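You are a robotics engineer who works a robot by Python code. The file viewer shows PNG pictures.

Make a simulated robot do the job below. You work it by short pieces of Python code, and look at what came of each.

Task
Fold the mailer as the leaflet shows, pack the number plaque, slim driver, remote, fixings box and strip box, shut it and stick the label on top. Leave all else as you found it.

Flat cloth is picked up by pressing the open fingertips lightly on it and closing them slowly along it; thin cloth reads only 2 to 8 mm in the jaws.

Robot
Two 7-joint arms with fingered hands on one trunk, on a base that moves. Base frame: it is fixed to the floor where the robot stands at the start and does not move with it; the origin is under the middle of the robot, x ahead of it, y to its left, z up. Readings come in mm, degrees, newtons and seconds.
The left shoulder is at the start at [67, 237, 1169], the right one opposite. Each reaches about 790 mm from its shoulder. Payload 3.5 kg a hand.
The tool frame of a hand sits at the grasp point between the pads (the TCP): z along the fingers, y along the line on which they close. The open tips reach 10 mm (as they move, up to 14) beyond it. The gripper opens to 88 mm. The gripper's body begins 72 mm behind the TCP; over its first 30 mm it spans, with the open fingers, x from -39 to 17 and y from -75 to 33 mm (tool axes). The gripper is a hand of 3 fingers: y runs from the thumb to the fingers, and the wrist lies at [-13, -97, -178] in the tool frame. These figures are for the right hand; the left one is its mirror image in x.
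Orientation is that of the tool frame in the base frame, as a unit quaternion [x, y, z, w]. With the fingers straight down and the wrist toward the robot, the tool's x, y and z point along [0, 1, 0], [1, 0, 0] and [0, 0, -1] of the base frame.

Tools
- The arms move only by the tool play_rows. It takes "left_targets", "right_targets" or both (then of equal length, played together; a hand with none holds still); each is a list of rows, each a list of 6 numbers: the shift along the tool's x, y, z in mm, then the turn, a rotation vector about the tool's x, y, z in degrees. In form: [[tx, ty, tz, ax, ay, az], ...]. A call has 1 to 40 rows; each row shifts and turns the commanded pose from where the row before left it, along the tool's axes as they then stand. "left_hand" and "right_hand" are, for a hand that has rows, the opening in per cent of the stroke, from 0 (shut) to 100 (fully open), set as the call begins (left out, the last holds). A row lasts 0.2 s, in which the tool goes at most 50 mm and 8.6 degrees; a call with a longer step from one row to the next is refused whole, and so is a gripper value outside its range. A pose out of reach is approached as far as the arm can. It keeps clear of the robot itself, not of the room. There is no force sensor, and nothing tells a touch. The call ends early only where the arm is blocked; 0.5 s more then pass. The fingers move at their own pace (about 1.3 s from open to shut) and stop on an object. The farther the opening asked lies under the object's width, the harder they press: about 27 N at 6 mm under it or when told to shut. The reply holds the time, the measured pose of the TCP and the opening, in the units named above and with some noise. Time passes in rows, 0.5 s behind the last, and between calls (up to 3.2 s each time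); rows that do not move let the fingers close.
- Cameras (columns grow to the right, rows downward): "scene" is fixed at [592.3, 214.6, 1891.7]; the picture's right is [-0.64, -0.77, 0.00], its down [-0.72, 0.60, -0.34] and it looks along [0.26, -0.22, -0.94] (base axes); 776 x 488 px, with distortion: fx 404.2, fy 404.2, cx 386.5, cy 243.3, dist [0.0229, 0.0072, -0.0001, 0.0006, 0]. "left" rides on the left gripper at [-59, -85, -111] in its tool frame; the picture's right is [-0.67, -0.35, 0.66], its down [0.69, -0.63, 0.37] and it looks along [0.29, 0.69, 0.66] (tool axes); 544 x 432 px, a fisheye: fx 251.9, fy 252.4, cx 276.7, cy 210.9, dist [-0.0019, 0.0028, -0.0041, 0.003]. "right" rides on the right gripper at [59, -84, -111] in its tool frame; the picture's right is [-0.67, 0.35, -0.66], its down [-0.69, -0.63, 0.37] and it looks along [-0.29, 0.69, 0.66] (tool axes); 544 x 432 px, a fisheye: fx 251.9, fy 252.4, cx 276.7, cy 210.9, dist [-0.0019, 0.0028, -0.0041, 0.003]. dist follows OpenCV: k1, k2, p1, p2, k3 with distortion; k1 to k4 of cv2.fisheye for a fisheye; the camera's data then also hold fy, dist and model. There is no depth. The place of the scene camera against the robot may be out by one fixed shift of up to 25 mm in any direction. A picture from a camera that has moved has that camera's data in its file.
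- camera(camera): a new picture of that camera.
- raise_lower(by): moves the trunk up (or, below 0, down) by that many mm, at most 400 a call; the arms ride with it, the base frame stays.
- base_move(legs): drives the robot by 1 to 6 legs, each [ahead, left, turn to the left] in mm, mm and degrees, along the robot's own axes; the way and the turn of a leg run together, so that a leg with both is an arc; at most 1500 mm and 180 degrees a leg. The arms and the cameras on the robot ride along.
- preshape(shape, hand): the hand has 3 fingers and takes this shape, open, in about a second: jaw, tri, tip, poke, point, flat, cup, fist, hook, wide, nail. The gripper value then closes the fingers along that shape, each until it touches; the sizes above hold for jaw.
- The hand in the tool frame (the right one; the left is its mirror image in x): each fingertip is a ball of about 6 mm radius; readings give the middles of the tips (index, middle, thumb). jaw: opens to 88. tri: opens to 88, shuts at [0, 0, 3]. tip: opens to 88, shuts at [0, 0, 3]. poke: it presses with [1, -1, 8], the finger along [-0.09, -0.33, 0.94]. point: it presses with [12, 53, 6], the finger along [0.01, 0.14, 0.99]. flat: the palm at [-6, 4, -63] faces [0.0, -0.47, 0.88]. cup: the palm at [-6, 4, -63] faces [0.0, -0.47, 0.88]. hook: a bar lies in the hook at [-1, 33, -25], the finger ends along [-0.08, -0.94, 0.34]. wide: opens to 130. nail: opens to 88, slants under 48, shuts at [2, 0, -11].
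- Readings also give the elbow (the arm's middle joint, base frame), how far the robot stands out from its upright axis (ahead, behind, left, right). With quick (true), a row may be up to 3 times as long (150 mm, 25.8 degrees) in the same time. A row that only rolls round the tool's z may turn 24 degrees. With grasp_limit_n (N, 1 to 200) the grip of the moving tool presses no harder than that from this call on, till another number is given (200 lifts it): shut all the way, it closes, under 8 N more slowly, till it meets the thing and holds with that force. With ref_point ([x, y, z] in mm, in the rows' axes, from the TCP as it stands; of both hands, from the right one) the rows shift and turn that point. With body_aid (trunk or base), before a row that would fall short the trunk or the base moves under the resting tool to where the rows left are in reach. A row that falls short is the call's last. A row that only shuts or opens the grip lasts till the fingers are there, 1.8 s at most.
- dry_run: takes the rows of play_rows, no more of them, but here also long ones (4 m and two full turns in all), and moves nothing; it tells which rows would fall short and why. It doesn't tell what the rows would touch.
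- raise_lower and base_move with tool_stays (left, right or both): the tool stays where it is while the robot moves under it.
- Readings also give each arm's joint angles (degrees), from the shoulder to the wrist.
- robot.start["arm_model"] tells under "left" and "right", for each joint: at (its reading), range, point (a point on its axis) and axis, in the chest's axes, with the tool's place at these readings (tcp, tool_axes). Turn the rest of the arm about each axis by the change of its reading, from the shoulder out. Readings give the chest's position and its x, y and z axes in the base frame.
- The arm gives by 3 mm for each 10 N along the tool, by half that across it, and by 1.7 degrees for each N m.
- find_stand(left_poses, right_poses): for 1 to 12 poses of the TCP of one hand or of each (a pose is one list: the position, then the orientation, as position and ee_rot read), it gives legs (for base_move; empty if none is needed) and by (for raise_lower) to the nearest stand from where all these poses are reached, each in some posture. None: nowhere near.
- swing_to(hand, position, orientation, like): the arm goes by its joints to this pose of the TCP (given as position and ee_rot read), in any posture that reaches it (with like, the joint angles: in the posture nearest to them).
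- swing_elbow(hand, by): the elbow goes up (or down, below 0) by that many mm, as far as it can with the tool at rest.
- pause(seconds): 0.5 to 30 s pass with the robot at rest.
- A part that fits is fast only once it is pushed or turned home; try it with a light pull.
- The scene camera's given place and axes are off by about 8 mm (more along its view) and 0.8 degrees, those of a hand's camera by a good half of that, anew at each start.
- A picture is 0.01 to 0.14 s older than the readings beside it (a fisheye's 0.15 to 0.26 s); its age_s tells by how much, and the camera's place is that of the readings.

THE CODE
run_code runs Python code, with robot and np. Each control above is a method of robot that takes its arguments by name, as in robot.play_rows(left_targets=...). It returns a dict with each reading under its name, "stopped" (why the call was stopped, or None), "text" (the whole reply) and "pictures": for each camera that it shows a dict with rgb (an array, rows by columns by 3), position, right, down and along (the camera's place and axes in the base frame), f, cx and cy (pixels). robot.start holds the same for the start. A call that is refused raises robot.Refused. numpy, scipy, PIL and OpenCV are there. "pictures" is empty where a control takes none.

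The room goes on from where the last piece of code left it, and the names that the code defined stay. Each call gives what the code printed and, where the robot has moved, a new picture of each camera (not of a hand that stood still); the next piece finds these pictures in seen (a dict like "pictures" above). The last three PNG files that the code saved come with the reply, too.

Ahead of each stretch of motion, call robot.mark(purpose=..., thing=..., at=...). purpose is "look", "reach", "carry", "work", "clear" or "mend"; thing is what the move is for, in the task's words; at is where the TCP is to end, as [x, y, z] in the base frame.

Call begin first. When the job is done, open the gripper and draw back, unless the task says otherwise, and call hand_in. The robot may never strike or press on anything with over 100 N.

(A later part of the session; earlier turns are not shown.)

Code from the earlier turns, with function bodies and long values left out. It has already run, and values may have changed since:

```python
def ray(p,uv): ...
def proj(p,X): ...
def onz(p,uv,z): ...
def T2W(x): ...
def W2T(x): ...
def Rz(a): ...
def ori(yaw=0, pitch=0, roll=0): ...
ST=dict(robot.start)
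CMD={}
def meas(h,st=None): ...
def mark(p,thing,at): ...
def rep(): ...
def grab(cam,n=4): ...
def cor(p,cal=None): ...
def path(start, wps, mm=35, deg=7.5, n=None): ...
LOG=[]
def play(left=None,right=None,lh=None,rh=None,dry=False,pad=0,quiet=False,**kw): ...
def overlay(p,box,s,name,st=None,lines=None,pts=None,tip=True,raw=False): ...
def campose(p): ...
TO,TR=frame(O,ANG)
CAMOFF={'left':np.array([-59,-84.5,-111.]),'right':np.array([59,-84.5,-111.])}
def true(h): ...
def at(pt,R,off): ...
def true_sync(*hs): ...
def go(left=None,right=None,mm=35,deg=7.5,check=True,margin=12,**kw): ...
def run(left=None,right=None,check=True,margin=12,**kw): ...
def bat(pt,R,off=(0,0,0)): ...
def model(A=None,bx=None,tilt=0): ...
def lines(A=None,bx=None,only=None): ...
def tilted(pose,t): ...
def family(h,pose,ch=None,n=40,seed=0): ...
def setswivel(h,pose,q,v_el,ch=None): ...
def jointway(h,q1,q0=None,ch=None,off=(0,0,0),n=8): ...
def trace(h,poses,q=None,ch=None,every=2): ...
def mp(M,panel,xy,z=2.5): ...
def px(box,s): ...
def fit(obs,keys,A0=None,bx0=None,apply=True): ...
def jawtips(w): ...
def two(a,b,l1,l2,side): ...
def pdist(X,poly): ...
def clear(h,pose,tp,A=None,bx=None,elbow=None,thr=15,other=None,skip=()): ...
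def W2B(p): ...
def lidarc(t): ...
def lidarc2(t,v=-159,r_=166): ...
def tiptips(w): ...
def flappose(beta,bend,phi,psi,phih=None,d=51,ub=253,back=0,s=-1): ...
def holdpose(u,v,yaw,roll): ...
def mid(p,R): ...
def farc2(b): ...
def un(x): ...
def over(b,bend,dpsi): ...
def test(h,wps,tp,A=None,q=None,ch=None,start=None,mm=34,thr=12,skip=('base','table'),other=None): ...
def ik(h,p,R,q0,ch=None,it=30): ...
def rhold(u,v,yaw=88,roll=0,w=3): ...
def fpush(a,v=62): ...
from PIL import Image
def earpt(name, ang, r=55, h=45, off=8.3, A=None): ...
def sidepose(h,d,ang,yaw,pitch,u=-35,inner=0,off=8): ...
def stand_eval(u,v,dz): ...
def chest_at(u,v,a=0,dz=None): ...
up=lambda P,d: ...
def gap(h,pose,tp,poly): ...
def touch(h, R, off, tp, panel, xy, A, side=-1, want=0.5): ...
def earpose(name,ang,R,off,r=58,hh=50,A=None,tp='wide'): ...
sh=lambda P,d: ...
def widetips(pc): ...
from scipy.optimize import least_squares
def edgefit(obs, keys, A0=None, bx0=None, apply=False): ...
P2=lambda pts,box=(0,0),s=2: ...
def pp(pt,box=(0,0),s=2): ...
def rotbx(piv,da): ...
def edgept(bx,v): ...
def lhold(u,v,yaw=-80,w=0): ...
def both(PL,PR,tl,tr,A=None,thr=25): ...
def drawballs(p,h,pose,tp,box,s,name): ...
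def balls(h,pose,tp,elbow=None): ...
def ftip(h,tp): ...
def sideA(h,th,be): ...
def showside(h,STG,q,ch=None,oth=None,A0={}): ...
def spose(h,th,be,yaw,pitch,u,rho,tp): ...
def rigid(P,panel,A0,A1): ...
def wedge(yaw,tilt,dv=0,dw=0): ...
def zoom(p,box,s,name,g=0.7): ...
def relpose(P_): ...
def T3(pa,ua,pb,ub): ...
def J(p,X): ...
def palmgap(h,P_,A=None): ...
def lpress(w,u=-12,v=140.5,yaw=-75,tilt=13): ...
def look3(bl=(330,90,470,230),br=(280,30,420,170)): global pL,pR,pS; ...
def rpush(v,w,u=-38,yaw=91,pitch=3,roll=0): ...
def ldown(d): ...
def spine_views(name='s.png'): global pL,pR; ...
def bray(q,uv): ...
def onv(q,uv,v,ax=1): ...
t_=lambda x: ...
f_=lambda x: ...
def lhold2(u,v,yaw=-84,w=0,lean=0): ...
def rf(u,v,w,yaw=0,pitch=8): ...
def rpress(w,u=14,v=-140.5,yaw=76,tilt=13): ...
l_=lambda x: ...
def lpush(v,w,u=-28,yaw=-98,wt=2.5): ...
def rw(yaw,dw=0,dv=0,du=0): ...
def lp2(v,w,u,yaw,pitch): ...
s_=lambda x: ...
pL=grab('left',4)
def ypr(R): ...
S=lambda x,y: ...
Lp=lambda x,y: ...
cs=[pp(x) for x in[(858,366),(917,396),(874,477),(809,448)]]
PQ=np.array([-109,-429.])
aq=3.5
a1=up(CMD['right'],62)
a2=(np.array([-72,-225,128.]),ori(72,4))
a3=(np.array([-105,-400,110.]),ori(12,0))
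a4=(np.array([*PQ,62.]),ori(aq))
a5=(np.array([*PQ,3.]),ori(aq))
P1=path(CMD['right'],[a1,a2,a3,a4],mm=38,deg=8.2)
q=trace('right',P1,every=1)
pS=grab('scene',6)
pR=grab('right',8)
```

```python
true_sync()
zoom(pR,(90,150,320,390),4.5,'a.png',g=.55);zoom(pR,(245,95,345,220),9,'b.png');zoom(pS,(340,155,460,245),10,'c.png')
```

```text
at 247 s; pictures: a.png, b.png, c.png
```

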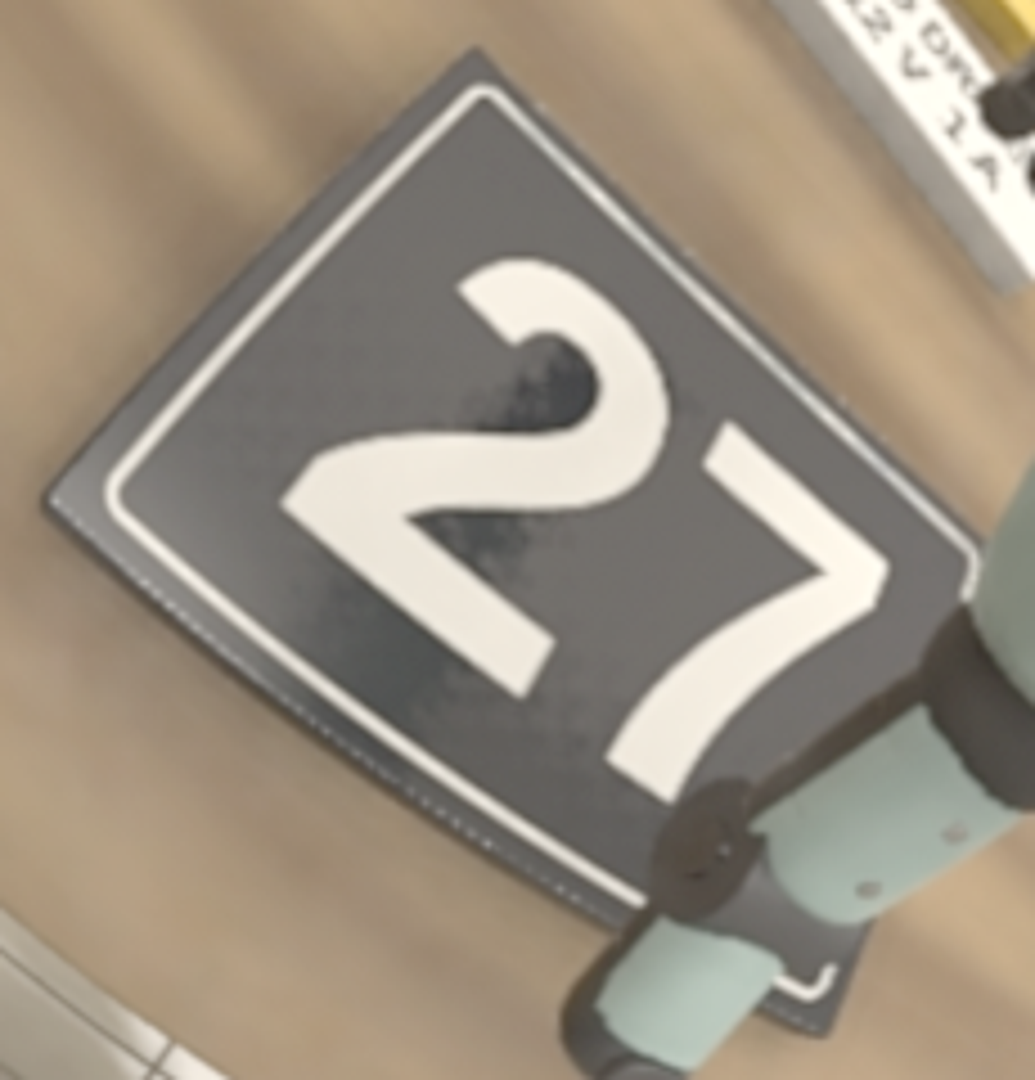

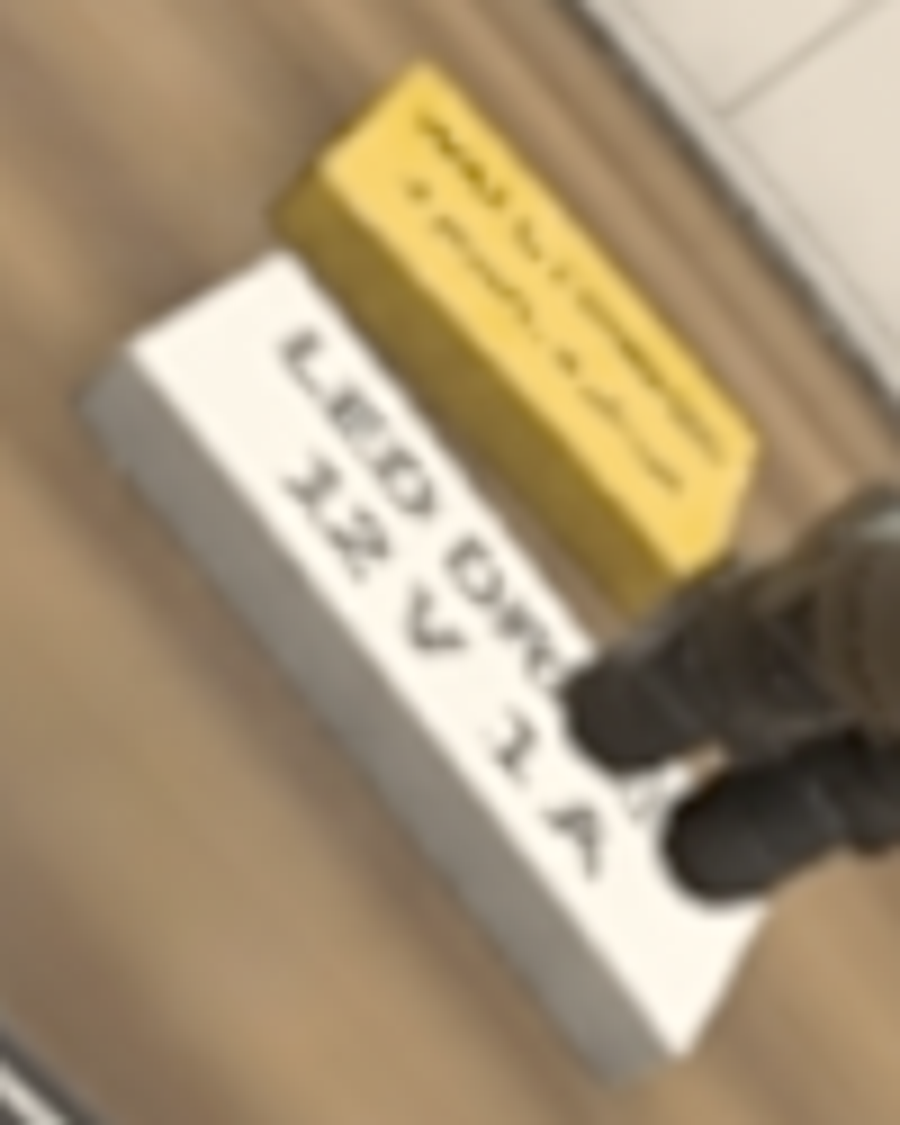

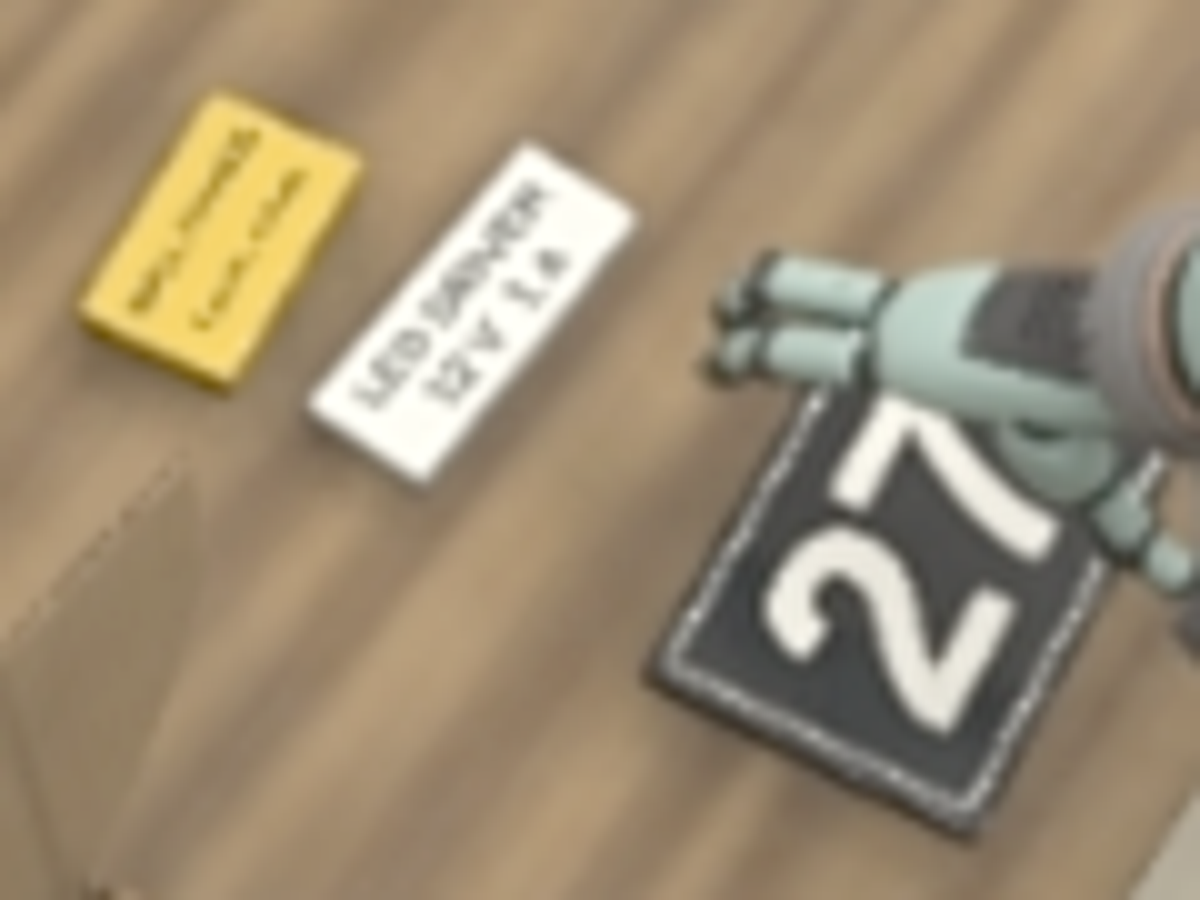

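```python
IT={}
def corner(x,c): return np.array([x[0],x[1],x[6] if len(x)>6 else 0])+Rz(x[2])@np.array([c[0]*x[3]/2,c[1]*x[4]/2,c[2]*x[5]])
def cfit(name,obs,x0,z0=0,prior=(0,0,0,0,0,0)):
    x0=np.array(x0,float)
    def res(x): return np.concatenate([(proj(cor(p),T2W(corner(np.r_[x,z0],c)))[0]-uv) for p,c,uv in obs]+[(x-x0)*(np.array(prior)+.003)])
    s=least_squares(res,x0,loss='soft_l1');IT[name]=np.r_[s.x,z0]
    print(name,'u,v,a,du,dv,h',s.x.round(1),'res',s.fun[:-6].round(1));return s.x
def cedges(x):
    T=[corner(x,(a,b,1)) for a,b in((1,1),(1,-1),(-1,-1),(-1,1),(1,1))];Bo=[corner(x,(a,b,0)) for a,b in((1,1),(1,-1),(-1,-1),(-1,1),(1,1))]
    return [T,Bo]+[[a,b] for a,b in zip(T[:4],Bo[:4])]
A_=lambda x,y:pp((x,y),(90,150),4.5);B_=lambda x,y:pp((x,y),(245,95),9);C_=lambda x,y:pp((x,y),(340,155),10);L_=lambda x,y:pp((x,y),(265,50),12)
cfit('plaque',[(pR,(1,1,1),A_(476,46)),(pR,(-1,1,1),A_(50,496)),(pR,(-1,-1,1),A_(830,1030)),(pR,(-1,1,0),A_(42,503)),(pS,(1,1,1),C_(648,668)),(pS,(-1,1,1),C_(972,826)),(pS,(1,-1,1),cs[0]),(pS,(-1,-1,1),cs[1]),
  (pL,(-1,-1,1),L_(510,110)),(pL,(-1,1,1),L_(742,352)),(pL,(-1,1,0),L_(765,383)),(pL,(1,1,0),L_(278,772)),(pL,(1,1,1),L_(262,742)),(pL,(1,-1,1),L_(138,430))],[-109,-429,3.5,102,148,10])
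cfit('driver',[(pR,(-1,1,1),B_(128,348)),(pR,(-1,1,0),B_(78,405)),(pR,(1,1,1),B_(288,248)),(pR,(-1,-1,1),B_(680,1060)),(pR,(-1,-1,0),B_(622,1092)),(pS,(1,1,1),C_(306,405)),(pS,(-1,1,1),C_(424,487)),(pS,(-1,-1,1),C_(640,216)),(pS,(1,-1,1),C_(527,139))],[50,-427,0,42,113,20])
cfit('fix',[(pR,(-1,1,1),B_(320,167)),(pR,(-1,1,0),B_(268,218)),(pR,(1,1,1),B_(424,60)),(pR,(-1,-1,1),B_(686,578)),(pR,(-1,-1,0),B_(634,620)),(pR,(1,-1,1),B_(760,437)),(pS,(1,1,1),C_(80,308)),(pS,(-1,1,1),C_(232,383)),(pS,(-1,-1,1),C_(364,158)),(pS,(1,-1,1),C_(214,88))],[127,-408,0,54,88,20])
overlay(pR,(90,90,350,390),3.5,'a.png',lines=sum([cedges(IT[k]) for k in IT],[]));rep()
```

```text
plaque u,v,a,du,dv,h [-107.  -432.2    4.2  107.6  148.2    8.6] res [ 0.2 -0.   0.1 -1.1 -0.2 -0.1  1.1  0.2 -0.3  0.3  0.4  0.7 -2.  -0.8  0.8 -0.7  1.3 -0.6  0.9 -0.9  1.4 -0.6  2.  -0.   0.6 -0.   0.4  0.2]
driver u,v,a,du,dv,h [  47.6 -427.5   -3.8   43.   110.5   11.6] res [ 0.1  0.1 -0.9 -0.4 -0.4  0.8  0.3  0.1 -1.   0.1 -0.1 -0.7 -0.3 -1.2 -0.3 -0.7 -0.4 -0.4]
fix u,v,a,du,dv,h [ 125.  -406.1    4.8   51.4   82.6   12.9] res [ 0.3 -0.1 -0.6 -0.1 -0.   0.2  0.9  0.6 -0.5  0.4 -1.1 -0.1 -0.1 -0.3 -0.4 -0.7 -0.6  0.2 -0.3  0.4]
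t 246.7 stopped None base [-528.1  -30.3    0.3] chest z 1253.9
left [-115.7   34.5  149.3]  err [-0.7 -0.1 -0.3] rot [0. 0. 0.] w 130.3 wide elbow [-347.  324.  241.] q [ 28.  28. -30. 107.  83. -89.   1.]
    tips [[-5.0, 70.6, -11.8], [9.9, 71.3, -10.9], [0.8, -71.1, -12.7]] -> [[-98.6, -33.5, 164.6], [-84.2, -29.5, 163.8], [-137.5, 102.7, 158.4]]
right [-112.9 -429.7   63.2]  err [-0.3 -0.   0.7] rot [0. 0. 0.] w 129.7 wide elbow [-473. -533.  325.] q [  3.  62. -23. 102.  52. -49.  42.]
    tips [[5.7, 70.6, -12.1], [-8.3, 71.4, -10.8], [0.1, -71.6, -13.0]] -> [[-42.8, -419.8, 75.5], [-41.2, -433.7, 74.3], [-184.4, -433.9, 75.9]]
at 247 s; pictures: a.png
```

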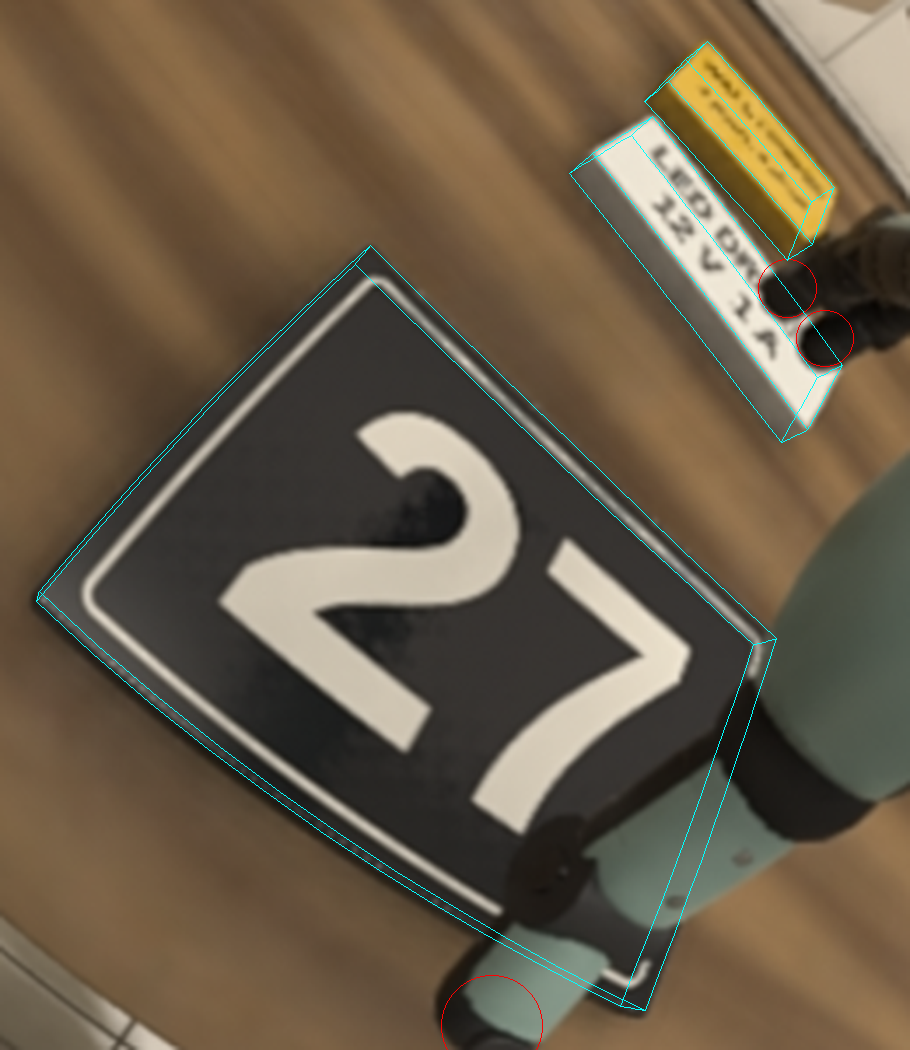

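```python
seenw=set()
for l in LOG:
    for h in('left','right'):
        if l[h+'_shape']=='wide':
            w=l[h+'_gripper_width'];k=(h,round(w/4))
            if k not in seenw and w>40: seenw.add(k);print(h,w,l[h+'_fingertips'])
print(widetips(82))
a5=(np.array([-107,-431.5,3.]),ori(4.2))
PB=bat([5,0,3+2.5],ori(0))
for d in(0,30,60,90): print(d,clear('right',up(PB,d),widetips(90),thr=25,skip=('base','table')))
```

```text
left 129.2 [[-4.6, 71.0, -12.0], [9.2, 71.4, -10.9], [-0.5, -70.3, -14.1]]
right 129.7 [[5.2, 70.7, -11.8], [-9.0, 71.4, -12.1], [0.6, -70.8, -13.5]]
left 73.5 [[-5.3, 41.1, 3.5], [9.0, 41.4, 3.1], [0.1, -46.1, 1.8]]
left 130.2 [[-4.2, 70.5, -12.4], [9.2, 70.7, -11.0], [-0.1, -70.5, -12.3]]
right 130.2 [[4.3, 69.5, -12.3], [-9.4, 72.2, -11.8], [0.8, -71.5, -14.2]]
right 71.4 [[5.6, 41.3, 3.6], [-8.7, 41.2, 3.7], [-0.5, -42.7, 2.4]]
left 66.4 [[-3.7, 35.0, 3.2], [9.3, 36.5, 4.3], [0.1, -39.8, 2.2]]
left 59.1 [[-5.0, 35.1, 3.4], [8.4, 35.4, 3.3], [-0.3, -36.3, 3.4]]
left 57.1 [[-6.3, 34.6, 3.0], [9.7, 34.7, 3.0], [-0.4, -35.7, 2.0]]
right 45.9 [[5.5, 29.7, 2.8], [-8.7, 29.0, 3.2], [2.0, -29.5, 2.7]]
left 41.5 [[-5.2, 28.2, 4.2], [9.2, 30.5, 3.0], [-1.7, -24.0, 3.2]]
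right 109.9 [[1.3, 56.9, -3.0], [-9.8, 60.8, -3.0], [-0.3, -61.5, -5.5]]
right 110.8 [[4.8, 60.6, -5.9], [-9.8, 60.8, -3.0], [-0.2, -62.2, -4.5]]
right 40.4 [[4.9, 31.8, 2.7], [-9.6, 21.9, 3.1], [-0.3, -24.7, 1.9]]
([5, 58.9802, -4.162966877212691], [-9, 58.9802, -4.162966877212691], [0, -59.2802, -4.662966877212691])
0 {'cam/front': 19, 'flange/front': 24, 'thumb/front': 19, 'index/back': 10, 'middle/back': 10}
30 {'thumb/front': 21, 'index/back': 11, 'middle/back': 11, 'index/lid': 20, 'middle/lid': 13}
60 {'thumb/front': 24, 'index/back': 13, 'middle/back': 13, 'index/lid': 17, 'middle/lid': 13}
90 {'index/back': 18, 'middle/back': 18, 'index/lid': 14, 'middle/lid': 13}
at 247 s; pictures: none, as the robot has not moved
```

```python
a5=(np.array([-107,-431.5,2.8]),ori(4.2))
r=go(right=[up(a5,25),a5+(14,)],rh=96,mm=30)
r=play(right=[CMD['right']],rh=0,grasp_limit_n=200)
pR=grab('right',4);zoom(pR,(0,0,544,432),2,'r.png')
```

```text
right clear {'block': 72, 'wall': 823, 'table': 314, 'lim': 49} e 0.000 end q [  7.  55. -28.  89.  49. -41.  33.] elbow [-461. -509.  293.] wrist [-203. -451.  181.]
dry 3 rows ok
t 247.9 stopped None base [-528.1  -30.3    0.3] chest z 1253.9
left [-115.7   34.4  149.3]  err [-0.8 -0.2 -0.3] rot [0. 0. 0.] w 130.3 wide elbow [-347.  324.  241.] q [ 28.  28. -30. 107.  83. -89.   1.]
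    tips [[-5.0, 70.6, -11.8], [9.9, 71.3, -10.9], [0.8, -71.1, -12.7]] -> [[-98.6, -33.6, 164.6], [-84.2, -29.6, 163.8], [-137.6, 102.6, 158.4]]
right [-105.3 -432.1    3.5]  err [ 1.7 -0.6  0.7] rot [ 0.1 -0.1 -0.3] w 124.8 wide elbow [-459. -511.  298.] q [  6.  55. -28.  90.  49. -41.  34.]
    tips [[4.8, 67.3, -10.5], [-8.6, 68.6, -8.2], [0.4, -67.7, -9.8]] -> [[-38.5, -422.8, 14.1], [-36.3, -436.1, 11.8], [-172.9, -436.3, 13.2]]
t 250.8 stopped None base [-528.1  -30.3    0.3] chest z 1254.4
left [-115.    34.1  150.2]  err [-0.  -0.4  0.6] rot [-0.1 -0.  -0. ] w 130.3 wide elbow [-345.  321.  243.] q [ 28.  28. -30. 107.  83. -89.   1.]
    tips [[-5.0, 70.6, -11.8], [9.9, 71.3, -10.9], [0.8, -71.1, -12.7]] -> [[-97.8, -33.8, 165.6], [-83.5, -29.8, 164.8], [-136.8, 102.4, 159.1]]
right [-105.1 -431.8    7.7]  err [ 1.9 -0.3  4.9] rot [-0.  -0.2 -0.3] w 99.9 wide elbow [-458. -507.  296.] q [  6.  56. -28.  90.  49. -41.  34.]
    tips [[4.8, 54.2, 0.6], [-10.1, 54.0, 1.0], [0.7, -62.4, -5.0]] -> [[-51.3, -423.3, 7.2], [-50.5, -438.2, 6.8], [-167.4, -435.3, 12.5]]
at 251 s; pictures: scene, right, r.png
```

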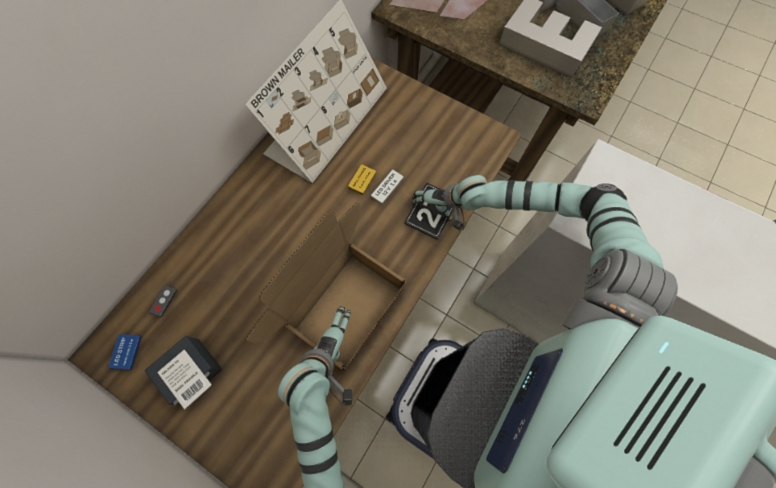

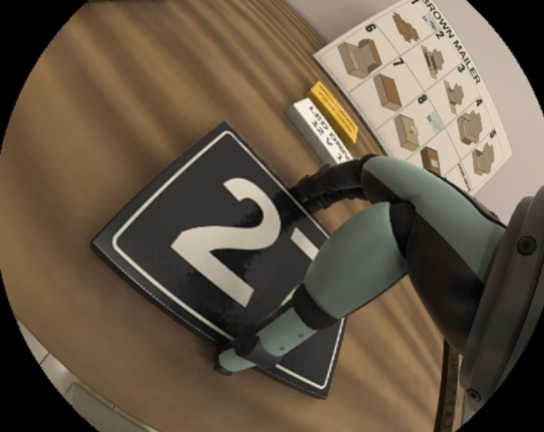

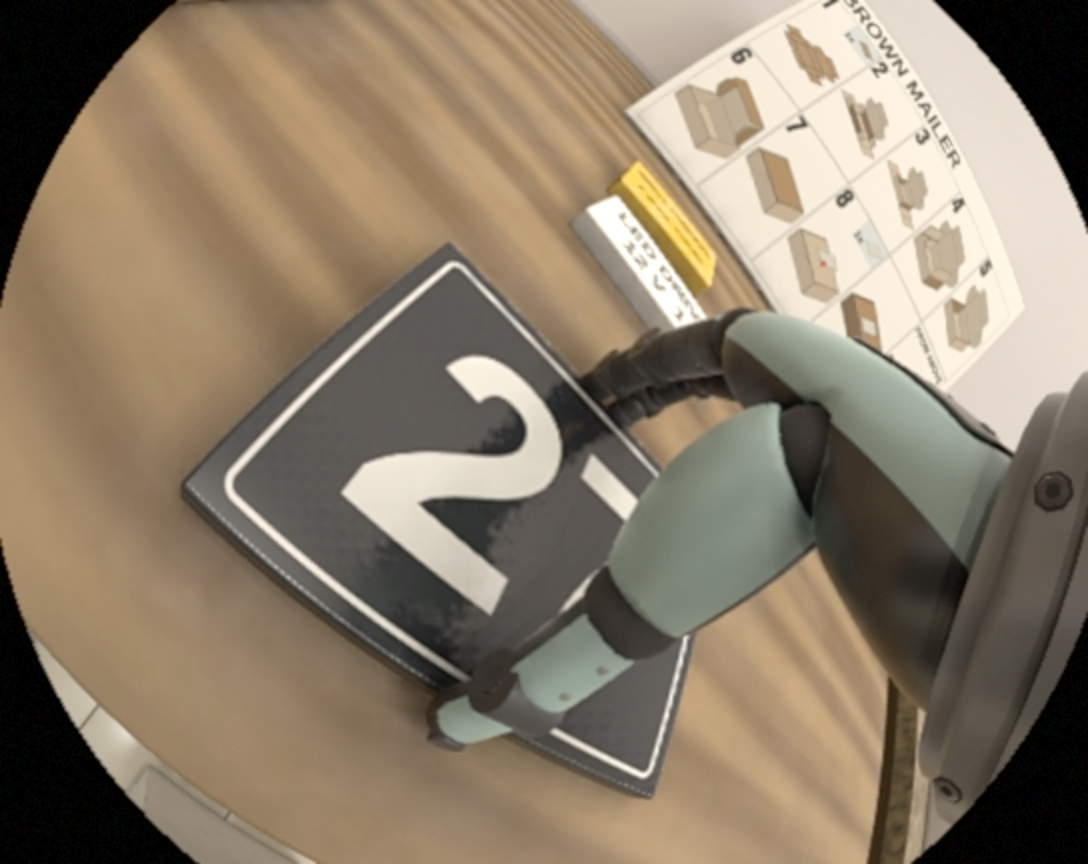

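```python
pR=grab('right',10);pS=grab('scene',6);pL=grab('left',10)
zoom(pR,(80,110,350,410),3.5,'a.png',g=.55);zoom(pR,(190,310,280,390),11,'b.png',g=.5);zoom(pL,(255,20,355,130),9,'c.png',g=.6)
print(true('right')[0],meas('right')[0])
```

```text
[-105.89652161 -430.89302407    7.53456824] [-105.05115958 -431.76953487    7.66786607]
at 251 s; pictures: a.png, b.png, c.png
```

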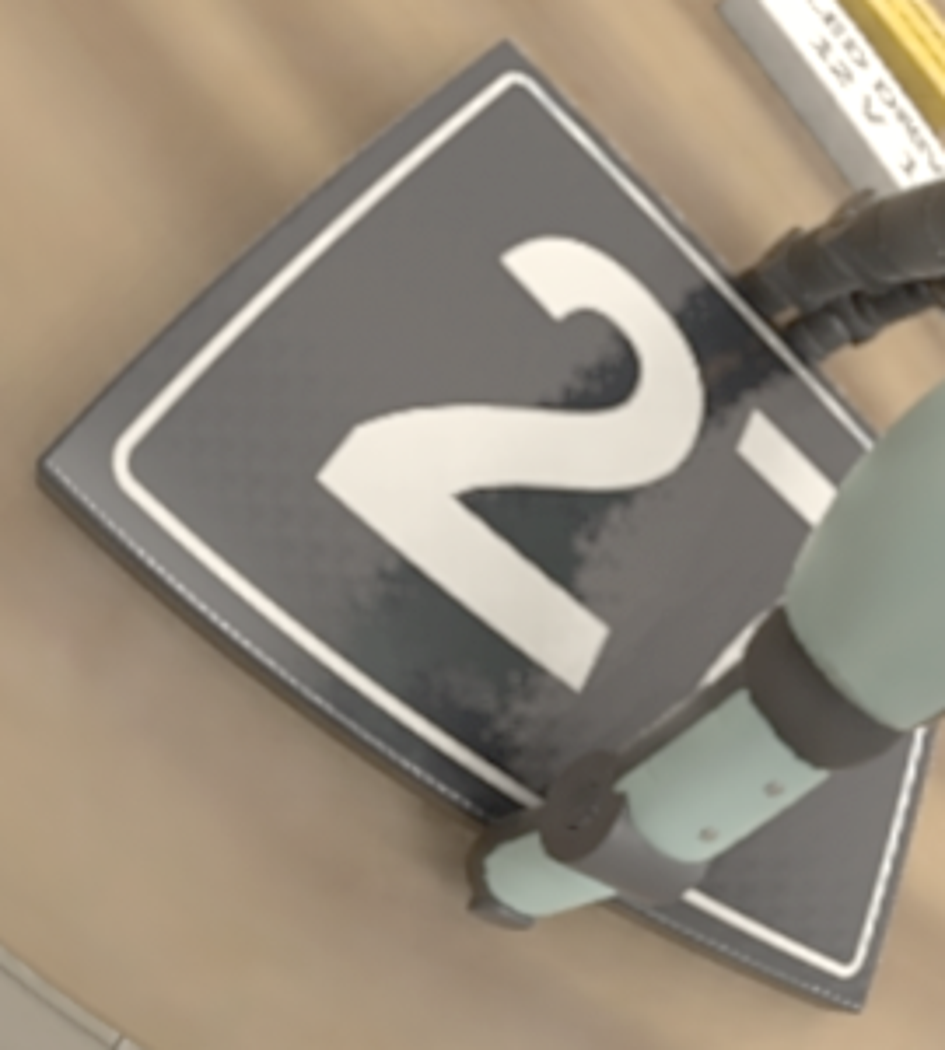

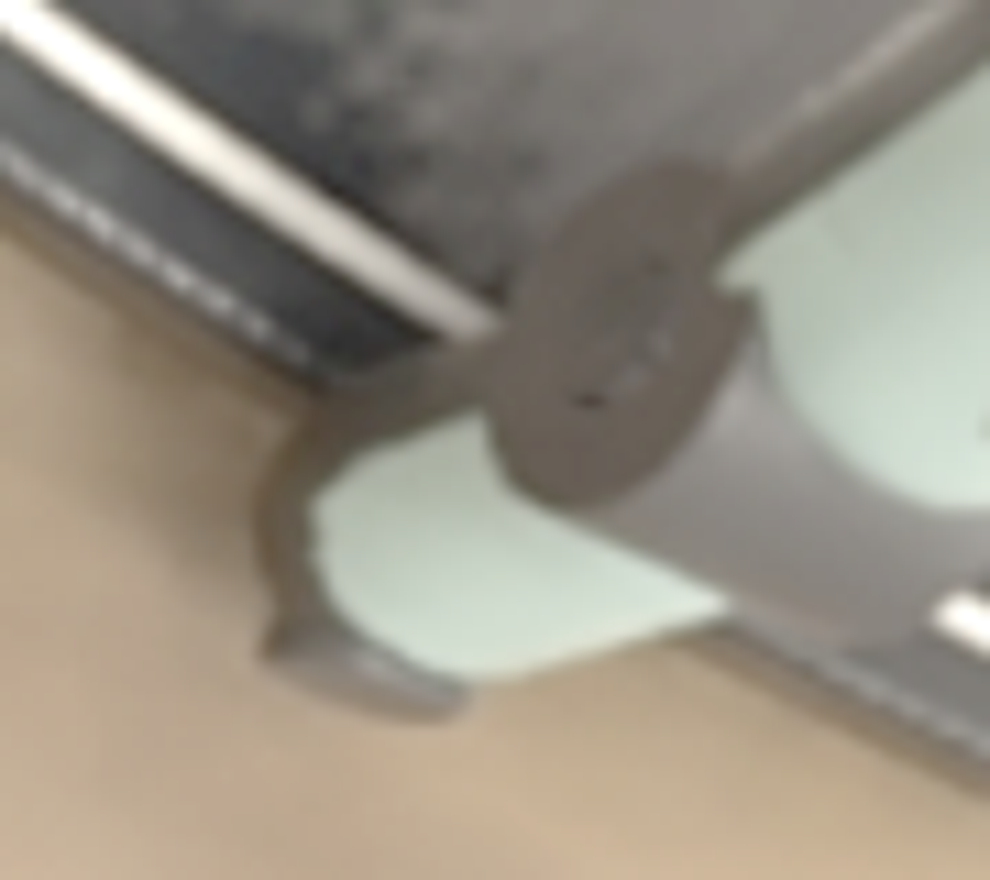

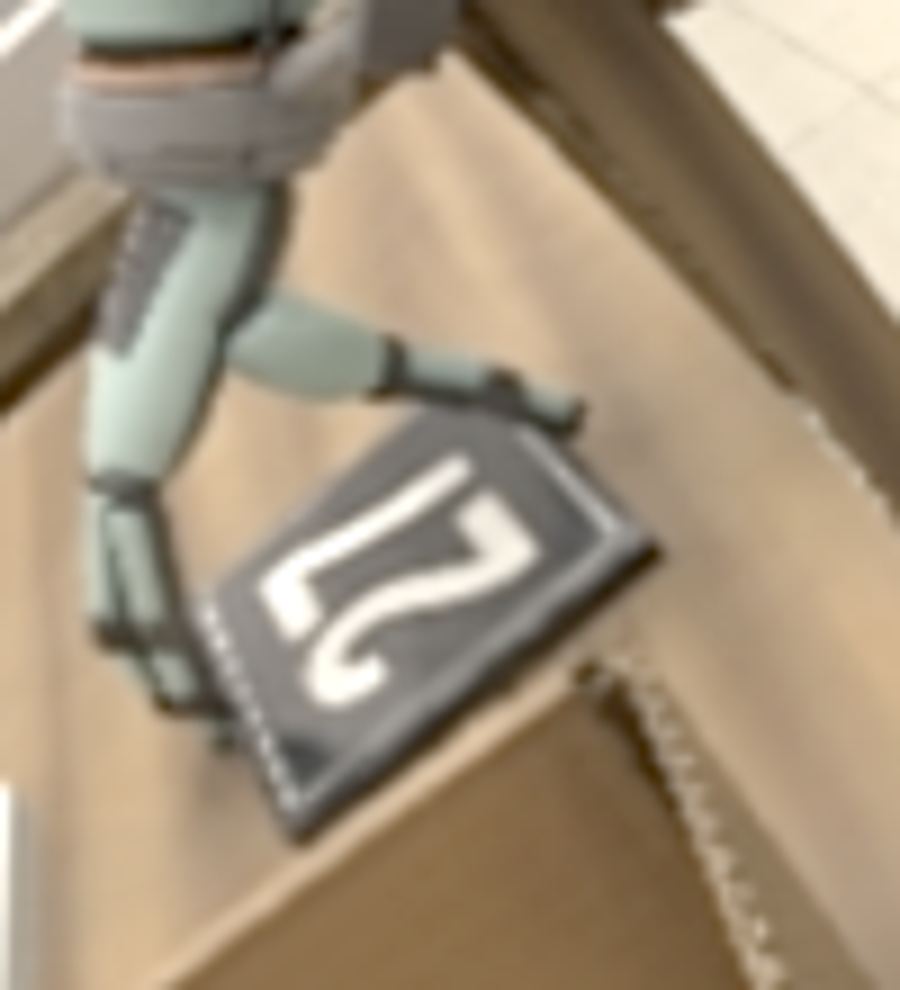

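```python
A_=lambda x,y:pp((x,y),(80,110),3.5);L_=lambda x,y:pp((x,y),(255,20),9)
ob=[(pR,(1,1,1),A_(506,38)),(pR,(-1,1,1),A_(43,462)),(pR,(-1,1,0),A_(36,478)),(pR,(-1,-1,1),A_(864,1006)),(pR,(-1,-1,0),A_(858,1014)),(pL,(-1,1,1),L_(648,528)),(pL,(-1,1,0),L_(665,552)),(pL,(1,1,0),L_(302,843)),(pL,(1,-1,1),L_(195,597))]
cfit('plaque2',ob,IT['plaque'][:6],prior=(0,0,0,0,0,.0))
cfit('plaque3',ob[:5],IT['plaque'][:6],prior=(0,0,0,0,0,.0))
overlay(pR,(80,110,350,410),3.5,'a.png',lines=cedges(IT['plaque2']))
drawballs(pL,'right',meas('right'),ST['right_fingertips'],(255,20,355,130),9,'c.png')
```

```text
plaque2 u,v,a,du,dv,h [-107.2 -435.3    4.6  110.4  156.4    6.5] res [-0.2  0.7 -0.5  0.2  1.1 -0.2  3.6  2.2 -2.7 -1.1  1.5  1.5  1.5  1.   0.7  2.8 -0.8  1.1]
plaque3 u,v,a,du,dv,h [-103.5 -435.7    4.8  116.4  159.2    2.1] res [ 0.1  0.2 -1.1  1.5  0.8 -1.7  0.5  1.  -0.4 -1.6]
at 251 s; pictures: a.png, c.png
```

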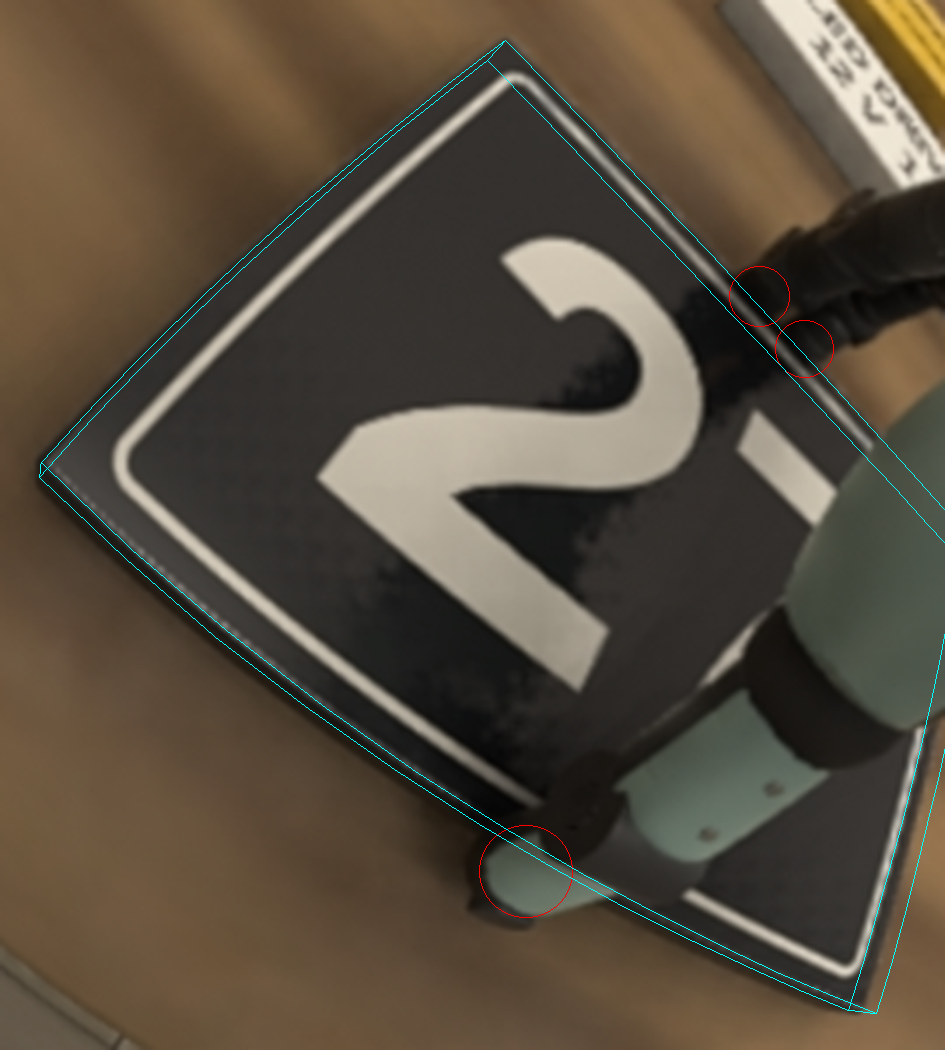

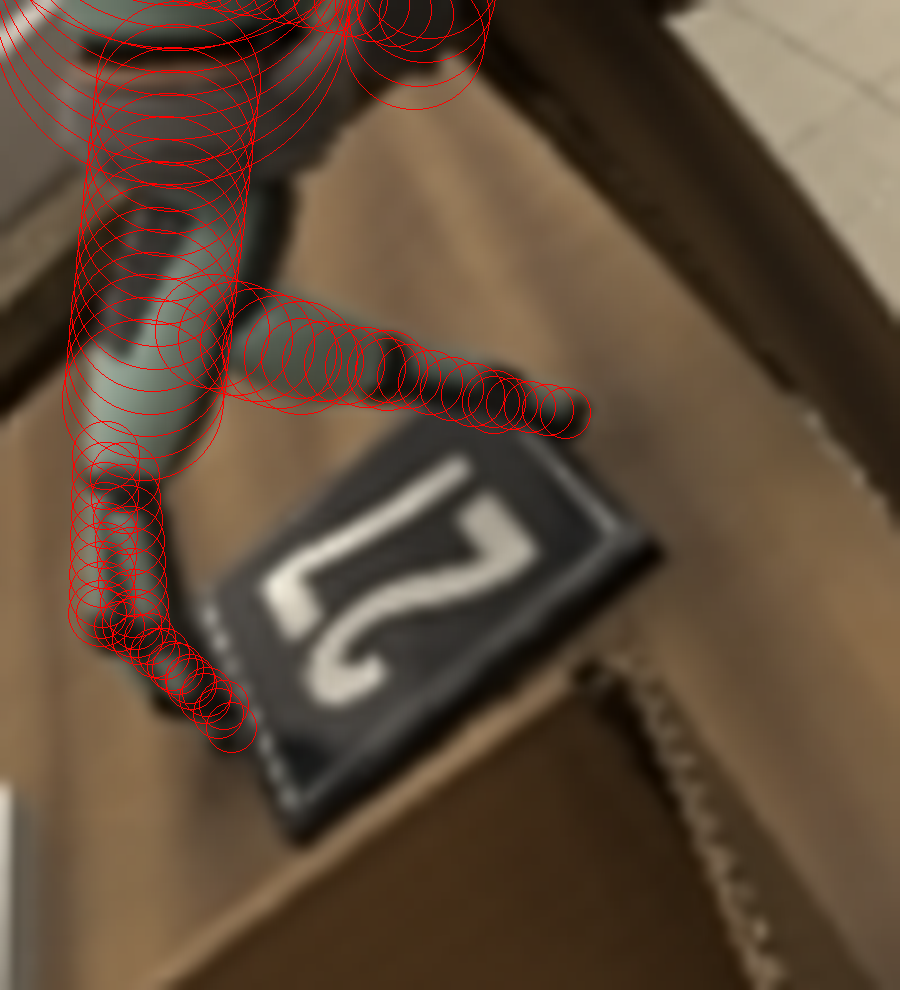

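```python
cfit('plaque',[o for o in ob if o[1][2]==1 and o[0] is pR],[-108,-431,4.5,105,144,13],prior=(0,0,0,0,0,5))
x=IT['plaque'];Rq=ori(x[2],-4.7)
far=corner(x,(1,0,0));print(far,corner(x,(-1,0,0)))
tipT=np.array([-55.3,far[1]+.5,0])+Rz(x[2])@np.array([7.5,0,8.8])
b1=at(tipT,Rq,[0,71,-11.4]);print(b1[0],[(b1[0]+b1[1]@np.array(t)).round(1) for t in([5,70.6,-12],[-9,71.3,-11],[0,-71,-13],[0,-49,.5],[5,68,-10])])
```

```text
plaque u,v,a,du,dv,h [-112.  -429.7    4.7  104.   142.5   13. ] res [ 0.1  0.1 -0.1 -0.   0.  -0.1]
[ -60.16371569 -425.37424772    0.        ] [-163.78008931 -433.926403      0.        ]
[-119.27780503 -430.15476569    3.2559679 ] [array([ -48.6, -419.3,    9.4]), array([ -46.8, -433.2,    8.4]), array([-188.7, -435.9,   22. ]), array([-168. , -434.2,    6.8]), array([ -51.3, -419.5,    7.7])]
at 251 s; pictures: none, as the robot has not moved
```

```python
mark('mend','number plaque',b1[0])
P1=[CMD['right']]*2+path(CMD['right'],[b1],n=3)
r=run(right=P1,rh=100)
r=play(right=[CMD['right']],rh=0)
pR=grab('right',4);zoom(pR,(80,110,350,410),3.5,'a.png',g=.55)
```

```text
right clear {'block': 74, 'wall': 822, 'table': 315, 'lim': 54} e 0.000 end q [  8.  57. -30.  90.  55. -45.  33.] elbow [-456. -513.  302.] wrist [-200. -450.  188.]
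dry 5 rows ok
t 253.2 stopped None base [-528.1  -30.3    0.3] chest z 1253.4
left [-115.9   32.6  149.5]  err [-0.9 -1.9 -0.1] rot [-0.   0.1  0.1] w 130.3 wide elbow [-347.  322.  244.] q [ 28.  28. -30. 107.  83. -89.   1.]
    tips [[-5.0, 70.6, -11.8], [9.9, 71.3, -10.9], [0.8, -71.1, -12.7]] -> [[-98.6, -35.3, 164.8], [-84.2, -31.3, 164.0], [-137.9, 100.8, 158.6]]
right [-118.8 -430.4    3.7]  err [ 0.5 -0.3  0.4] rot [0.1 0.1 0.2] w 129.7 wide elbow [-452. -517.  306.] q [  7.  58. -30.  91.  55. -46.  34.]
    tips [[4.5, 69.7, -11.7], [-10.2, 71.5, -11.4], [0.5, -71.1, -13.0]] -> [[-49.0, -420.0, 9.5], [-46.0, -434.5, 9.1], [-188.4, -435.9, 22.5]]
t 257.9 stopped None base [-528.   -30.3    0.3] chest z 1254.3
left [-115.8   34.7  149.7]  err [-0.9  0.2  0.1] rot [-0.2 -0.  -0. ] w 130.3 wide elbow [-347.  322.  244.] q [ 28.  28. -30. 107.  83. -89.   1.]
    tips [[-5.0, 70.6, -11.8], [9.9, 71.3, -10.9], [0.8, -71.1, -12.7]] -> [[-98.7, -33.2, 165.3], [-84.3, -29.2, 164.5], [-137.7, 103.0, 158.5]]
right [-114.6 -429.8   13.5]  err [ 4.7  0.3 10.2] rot [-0.   0.3  0. ] w 98.3 wide elbow [-450. -516.  309.] q [  8.  58. -30.  92.  56. -47.  35.]
    tips [[5.1, 49.5, -0.6], [-9.2, 50.0, 2.3], [0.3, -45.8, 1.9]] -> [[-65.8, -420.7, 9.8], [-64.4, -434.9, 6.9], [-160.3, -433.3, 15.5]]
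at 258 s; pictures: scene, right, a.png
```

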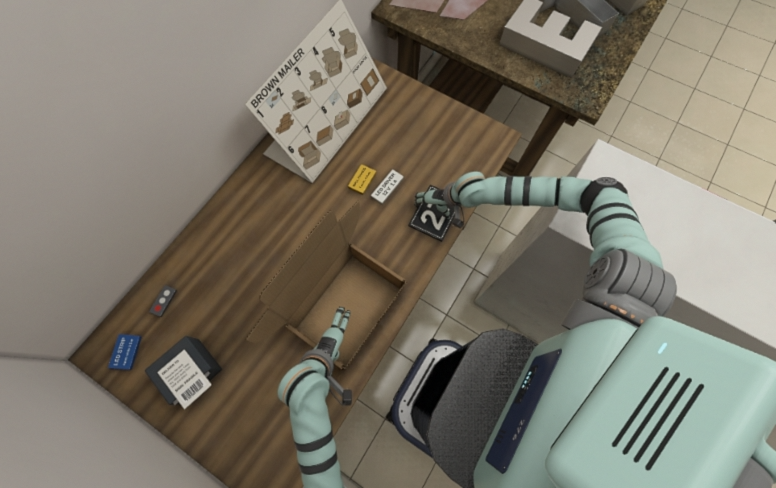

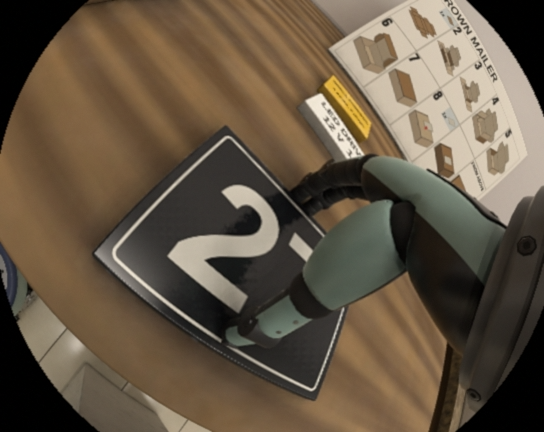

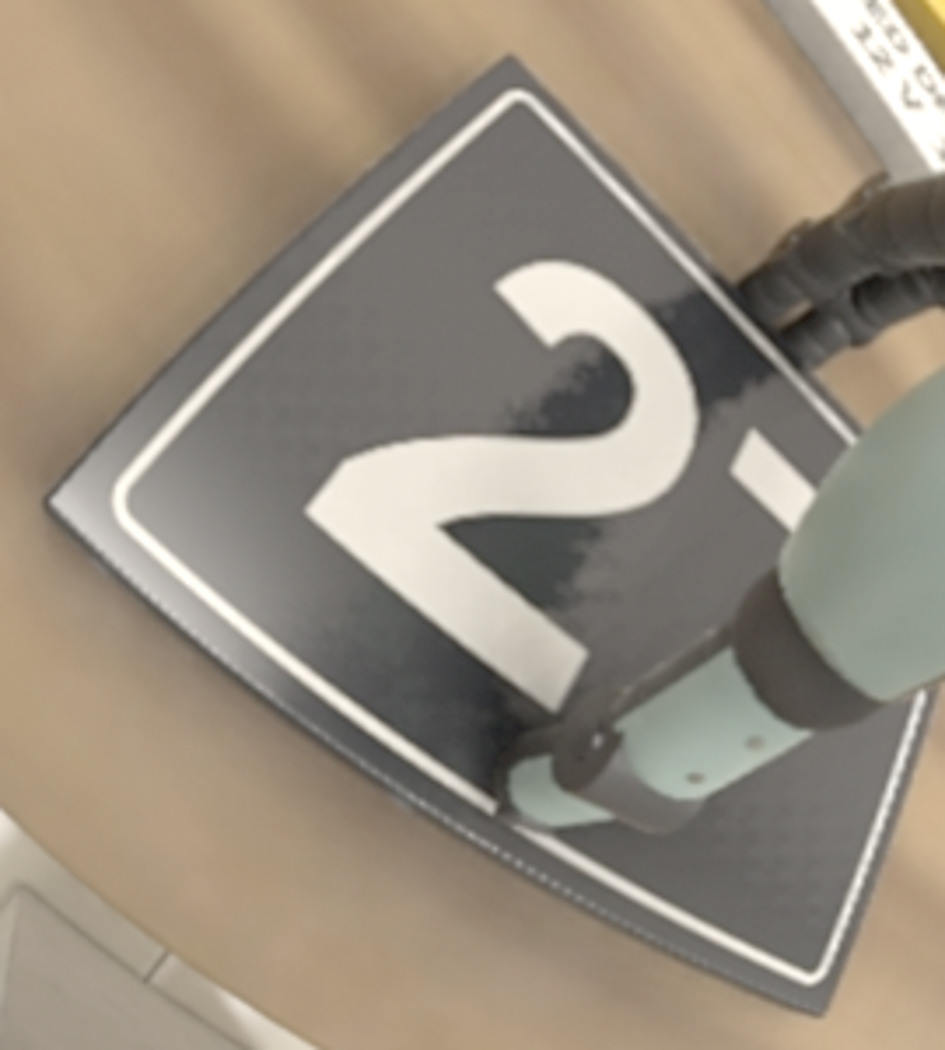

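```python
pR1=ob[0][0]
ob1=[o for o in ob if o[1][2]==1 and o[0] is pR1]
cfit('p_old',ob1,[-108,-431,4.5,105,144,10],prior=(0,0,0,0,0,5))
ob2=[(pR,(1,1,1),A_(511,54)),(pR,(-1,1,1),A_(49,499)),(pR,(-1,-1,1),A_(827,1012))]
cfit('plaque',ob2,[-122,-431,4.5,105,144,10],prior=(0,0,0,0,0,5))
def toolpt(p,h,uv,x=0):
    q=cor(p);d=ray(q,np.array([uv]))[0];c,Bm=campose(p)
    # tool frame from the nominal camera mount
    Bt=np.array([[-.67,.35,-.66],[-.69,-.63,.37],[-.29,.69,.66]]).T if h=='right' else np.array([[-.67,-.35,.66],[.69,-.63,.37],[.29,.69,.66]]).T
    u_,_,vt=np.linalg.svd(Bt);Bt=u_@vt;Rw=Bm@Bt.T;o=CAMOFF[h]+Rw.T@(q['position']-c);dt=Rw.T@d
    return (o+dt*(x-o[0])/dt[0]).round(1)
print('try1 ip',toolpt(pR1,'right',A_(583,805),7),'tip',toolpt(pR1,'right',A_(510,875),0),'mcp',toolpt(pR1,'right',A_(820,690),0))
print('try2 ip',toolpt(pR,'right',A_(590,750),7),'tip',toolpt(pR,'right',A_(535,785),0),'mcp',toolpt(pR,'right',A_(812,655),0))
```

```text
p_old u,v,a,du,dv,h [-109.6 -431.2    4.7  107.2  146.9   10. ] res [ 0.1  0.1 -0.1 -0.   0.  -0.1]
plaque u,v,a,du,dv,h [-121.  -432.6    5.1  106.7  148.3   10. ] res [ 0.  0. -0. -0.  0. -0.]
try1 ip [   7.  1123.7 -491.5] tip [   0.  1074.9 -470.9] mcp [   0.  1212.2 -592.8]
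try2 ip [   7.  1066.5 -602.5] tip [   0.  1045.7 -569. ] mcp [   0.  1137.5 -699.5]
at 258 s; pictures: none, as the robot has not moved
```

```python
def toolpt(p,h,uv,x=0):
    q=cor(p);d=TR.T@ray(q,np.array([uv]))[0];c,Bm=campose(p)
    Bt=np.array([[-.67,.35,-.66],[-.69,-.63,.37],[-.29,.69,.66]]).T if h=='right' else np.array([[-.67,-.35,.66],[.69,-.63,.37],[.29,.69,.66]]).T
    u_,_,vt=np.linalg.svd(Bt);Bt=u_@vt;Rw=Bm@Bt.T;o=CAMOFF[h]+Rw.T@(np.ravel(W2T(q['position']))-c);dt=Rw.T@d
    return (o+dt*(x-o[0])/dt[0]).round(1)
print('try1 ip',toolpt(pR1,'right',A_(583,805),7),'tip',toolpt(pR1,'right',A_(510,875),0),'mcp',toolpt(pR1,'right',A_(820,690),0))
print('try2 ip',toolpt(pR,'right',A_(590,750),7),'tip',toolpt(pR,'right',A_(535,785),0),'mcp',toolpt(pR,'right',A_(812,655),0))
```

```text
try1 ip [  7.  -55.5 -22.9] tip [  0.  -62.8  -3.2] mcp [  0.  -38.6 -43.7]
try2 ip [  7.  -48.4 -19.3] tip [  0.  -49.4   1.5] mcp [  0.  -33.8 -40.9]
at 258 s; pictures: none, as the robot has not moved
```

```python
b2=(np.array([-124.5,-431.5,4.8]),ori(5,0.3))
mark('mend','number plaque',b2[0])
P1=[up(CMD['right'],4),up(CMD['right'],6),up(CMD['right'],6),up(CMD['right'],6)]+path(up(CMD['right'],6),[b2],n=2)
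r=run(right=P1,rh=100)
r=play(right=[CMD['right']],rh=0,grasp_limit_n=8)
pR=grab('right',4);zoom(pR,(80,110,350,410),3.5,'a.png',g=.55)
```

```text
right clear {'block': 79, 'wall': 822, 'table': 320, 'lim': 51} e 0.000 end q [  3.  57. -27.  92.  48. -39.  33.] elbow [-476. -514.  300.] wrist [-221. -453.  182.]
dry 6 rows ok
t 260.3 stopped None base [-528.1  -30.2    0.3] chest z 1253.9
left [-115.4   34.3  149.9]  err [-0.4 -0.3  0.3] rot [-0.1  0.   0.1] w 130.3 wide elbow [-343.  322.  241.] q [ 28.  28. -30. 107.  83. -89.   1.]
    tips [[-5.0, 70.6, -11.8], [9.9, 71.3, -10.9], [0.8, -71.1, -12.7]] -> [[-98.1, -33.6, 165.3], [-83.7, -29.6, 164.6], [-137.4, 102.5, 158.8]]
right [-121.8 -431.2    4.7]  err [ 2.7  0.3 -0.1] rot [ 0.1  0.1 -0.2] w 129.7 wide elbow [-475. -516.  299.] q [  3.  57. -27.  93.  48. -40.  34.]
    tips [[4.9, 69.8, -12.7], [-9.6, 71.0, -12.2], [-0.2, -70.7, -13.7]] -> [[-52.7, -420.5, 17.6], [-50.3, -434.8, 17.1], [-192.3, -437.3, 18.1]]
t 262.4 stopped None base [-528.   -30.3    0.3] chest z 1253.3
left [-115.3   35.2  150.7]  err [-0.3  0.6  1.1] rot [-0.1  0.1 -0. ] w 130.3 wide elbow [-343.  322.  241.] q [ 28.  28. -30. 107.  83. -89.   1.]
    tips [[-5.0, 70.6, -11.8], [9.9, 71.3, -10.9], [0.8, -71.1, -12.7]] -> [[-98.1, -32.8, 166.1], [-83.7, -28.8, 165.3], [-137.1, 103.4, 159.7]]
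right [-122.6 -430.7   10.7]  err [1.9 0.8 5.9] rot [-0.   0.9 -0.2] w 84.9 wide elbow [-473. -521.  300.] q [  4.  58. -27.  94.  49. -42.  35.]
    tips [[4.6, 48.2, 3.7], [-9.5, 47.2, 2.3], [0.4, -60.2, -3.5]] -> [[-75.0, -422.1, 6.5], [-74.8, -436.2, 7.9], [-182.6, -435.3, 14.8]]
at 262 s; pictures: scene, right, a.png
```

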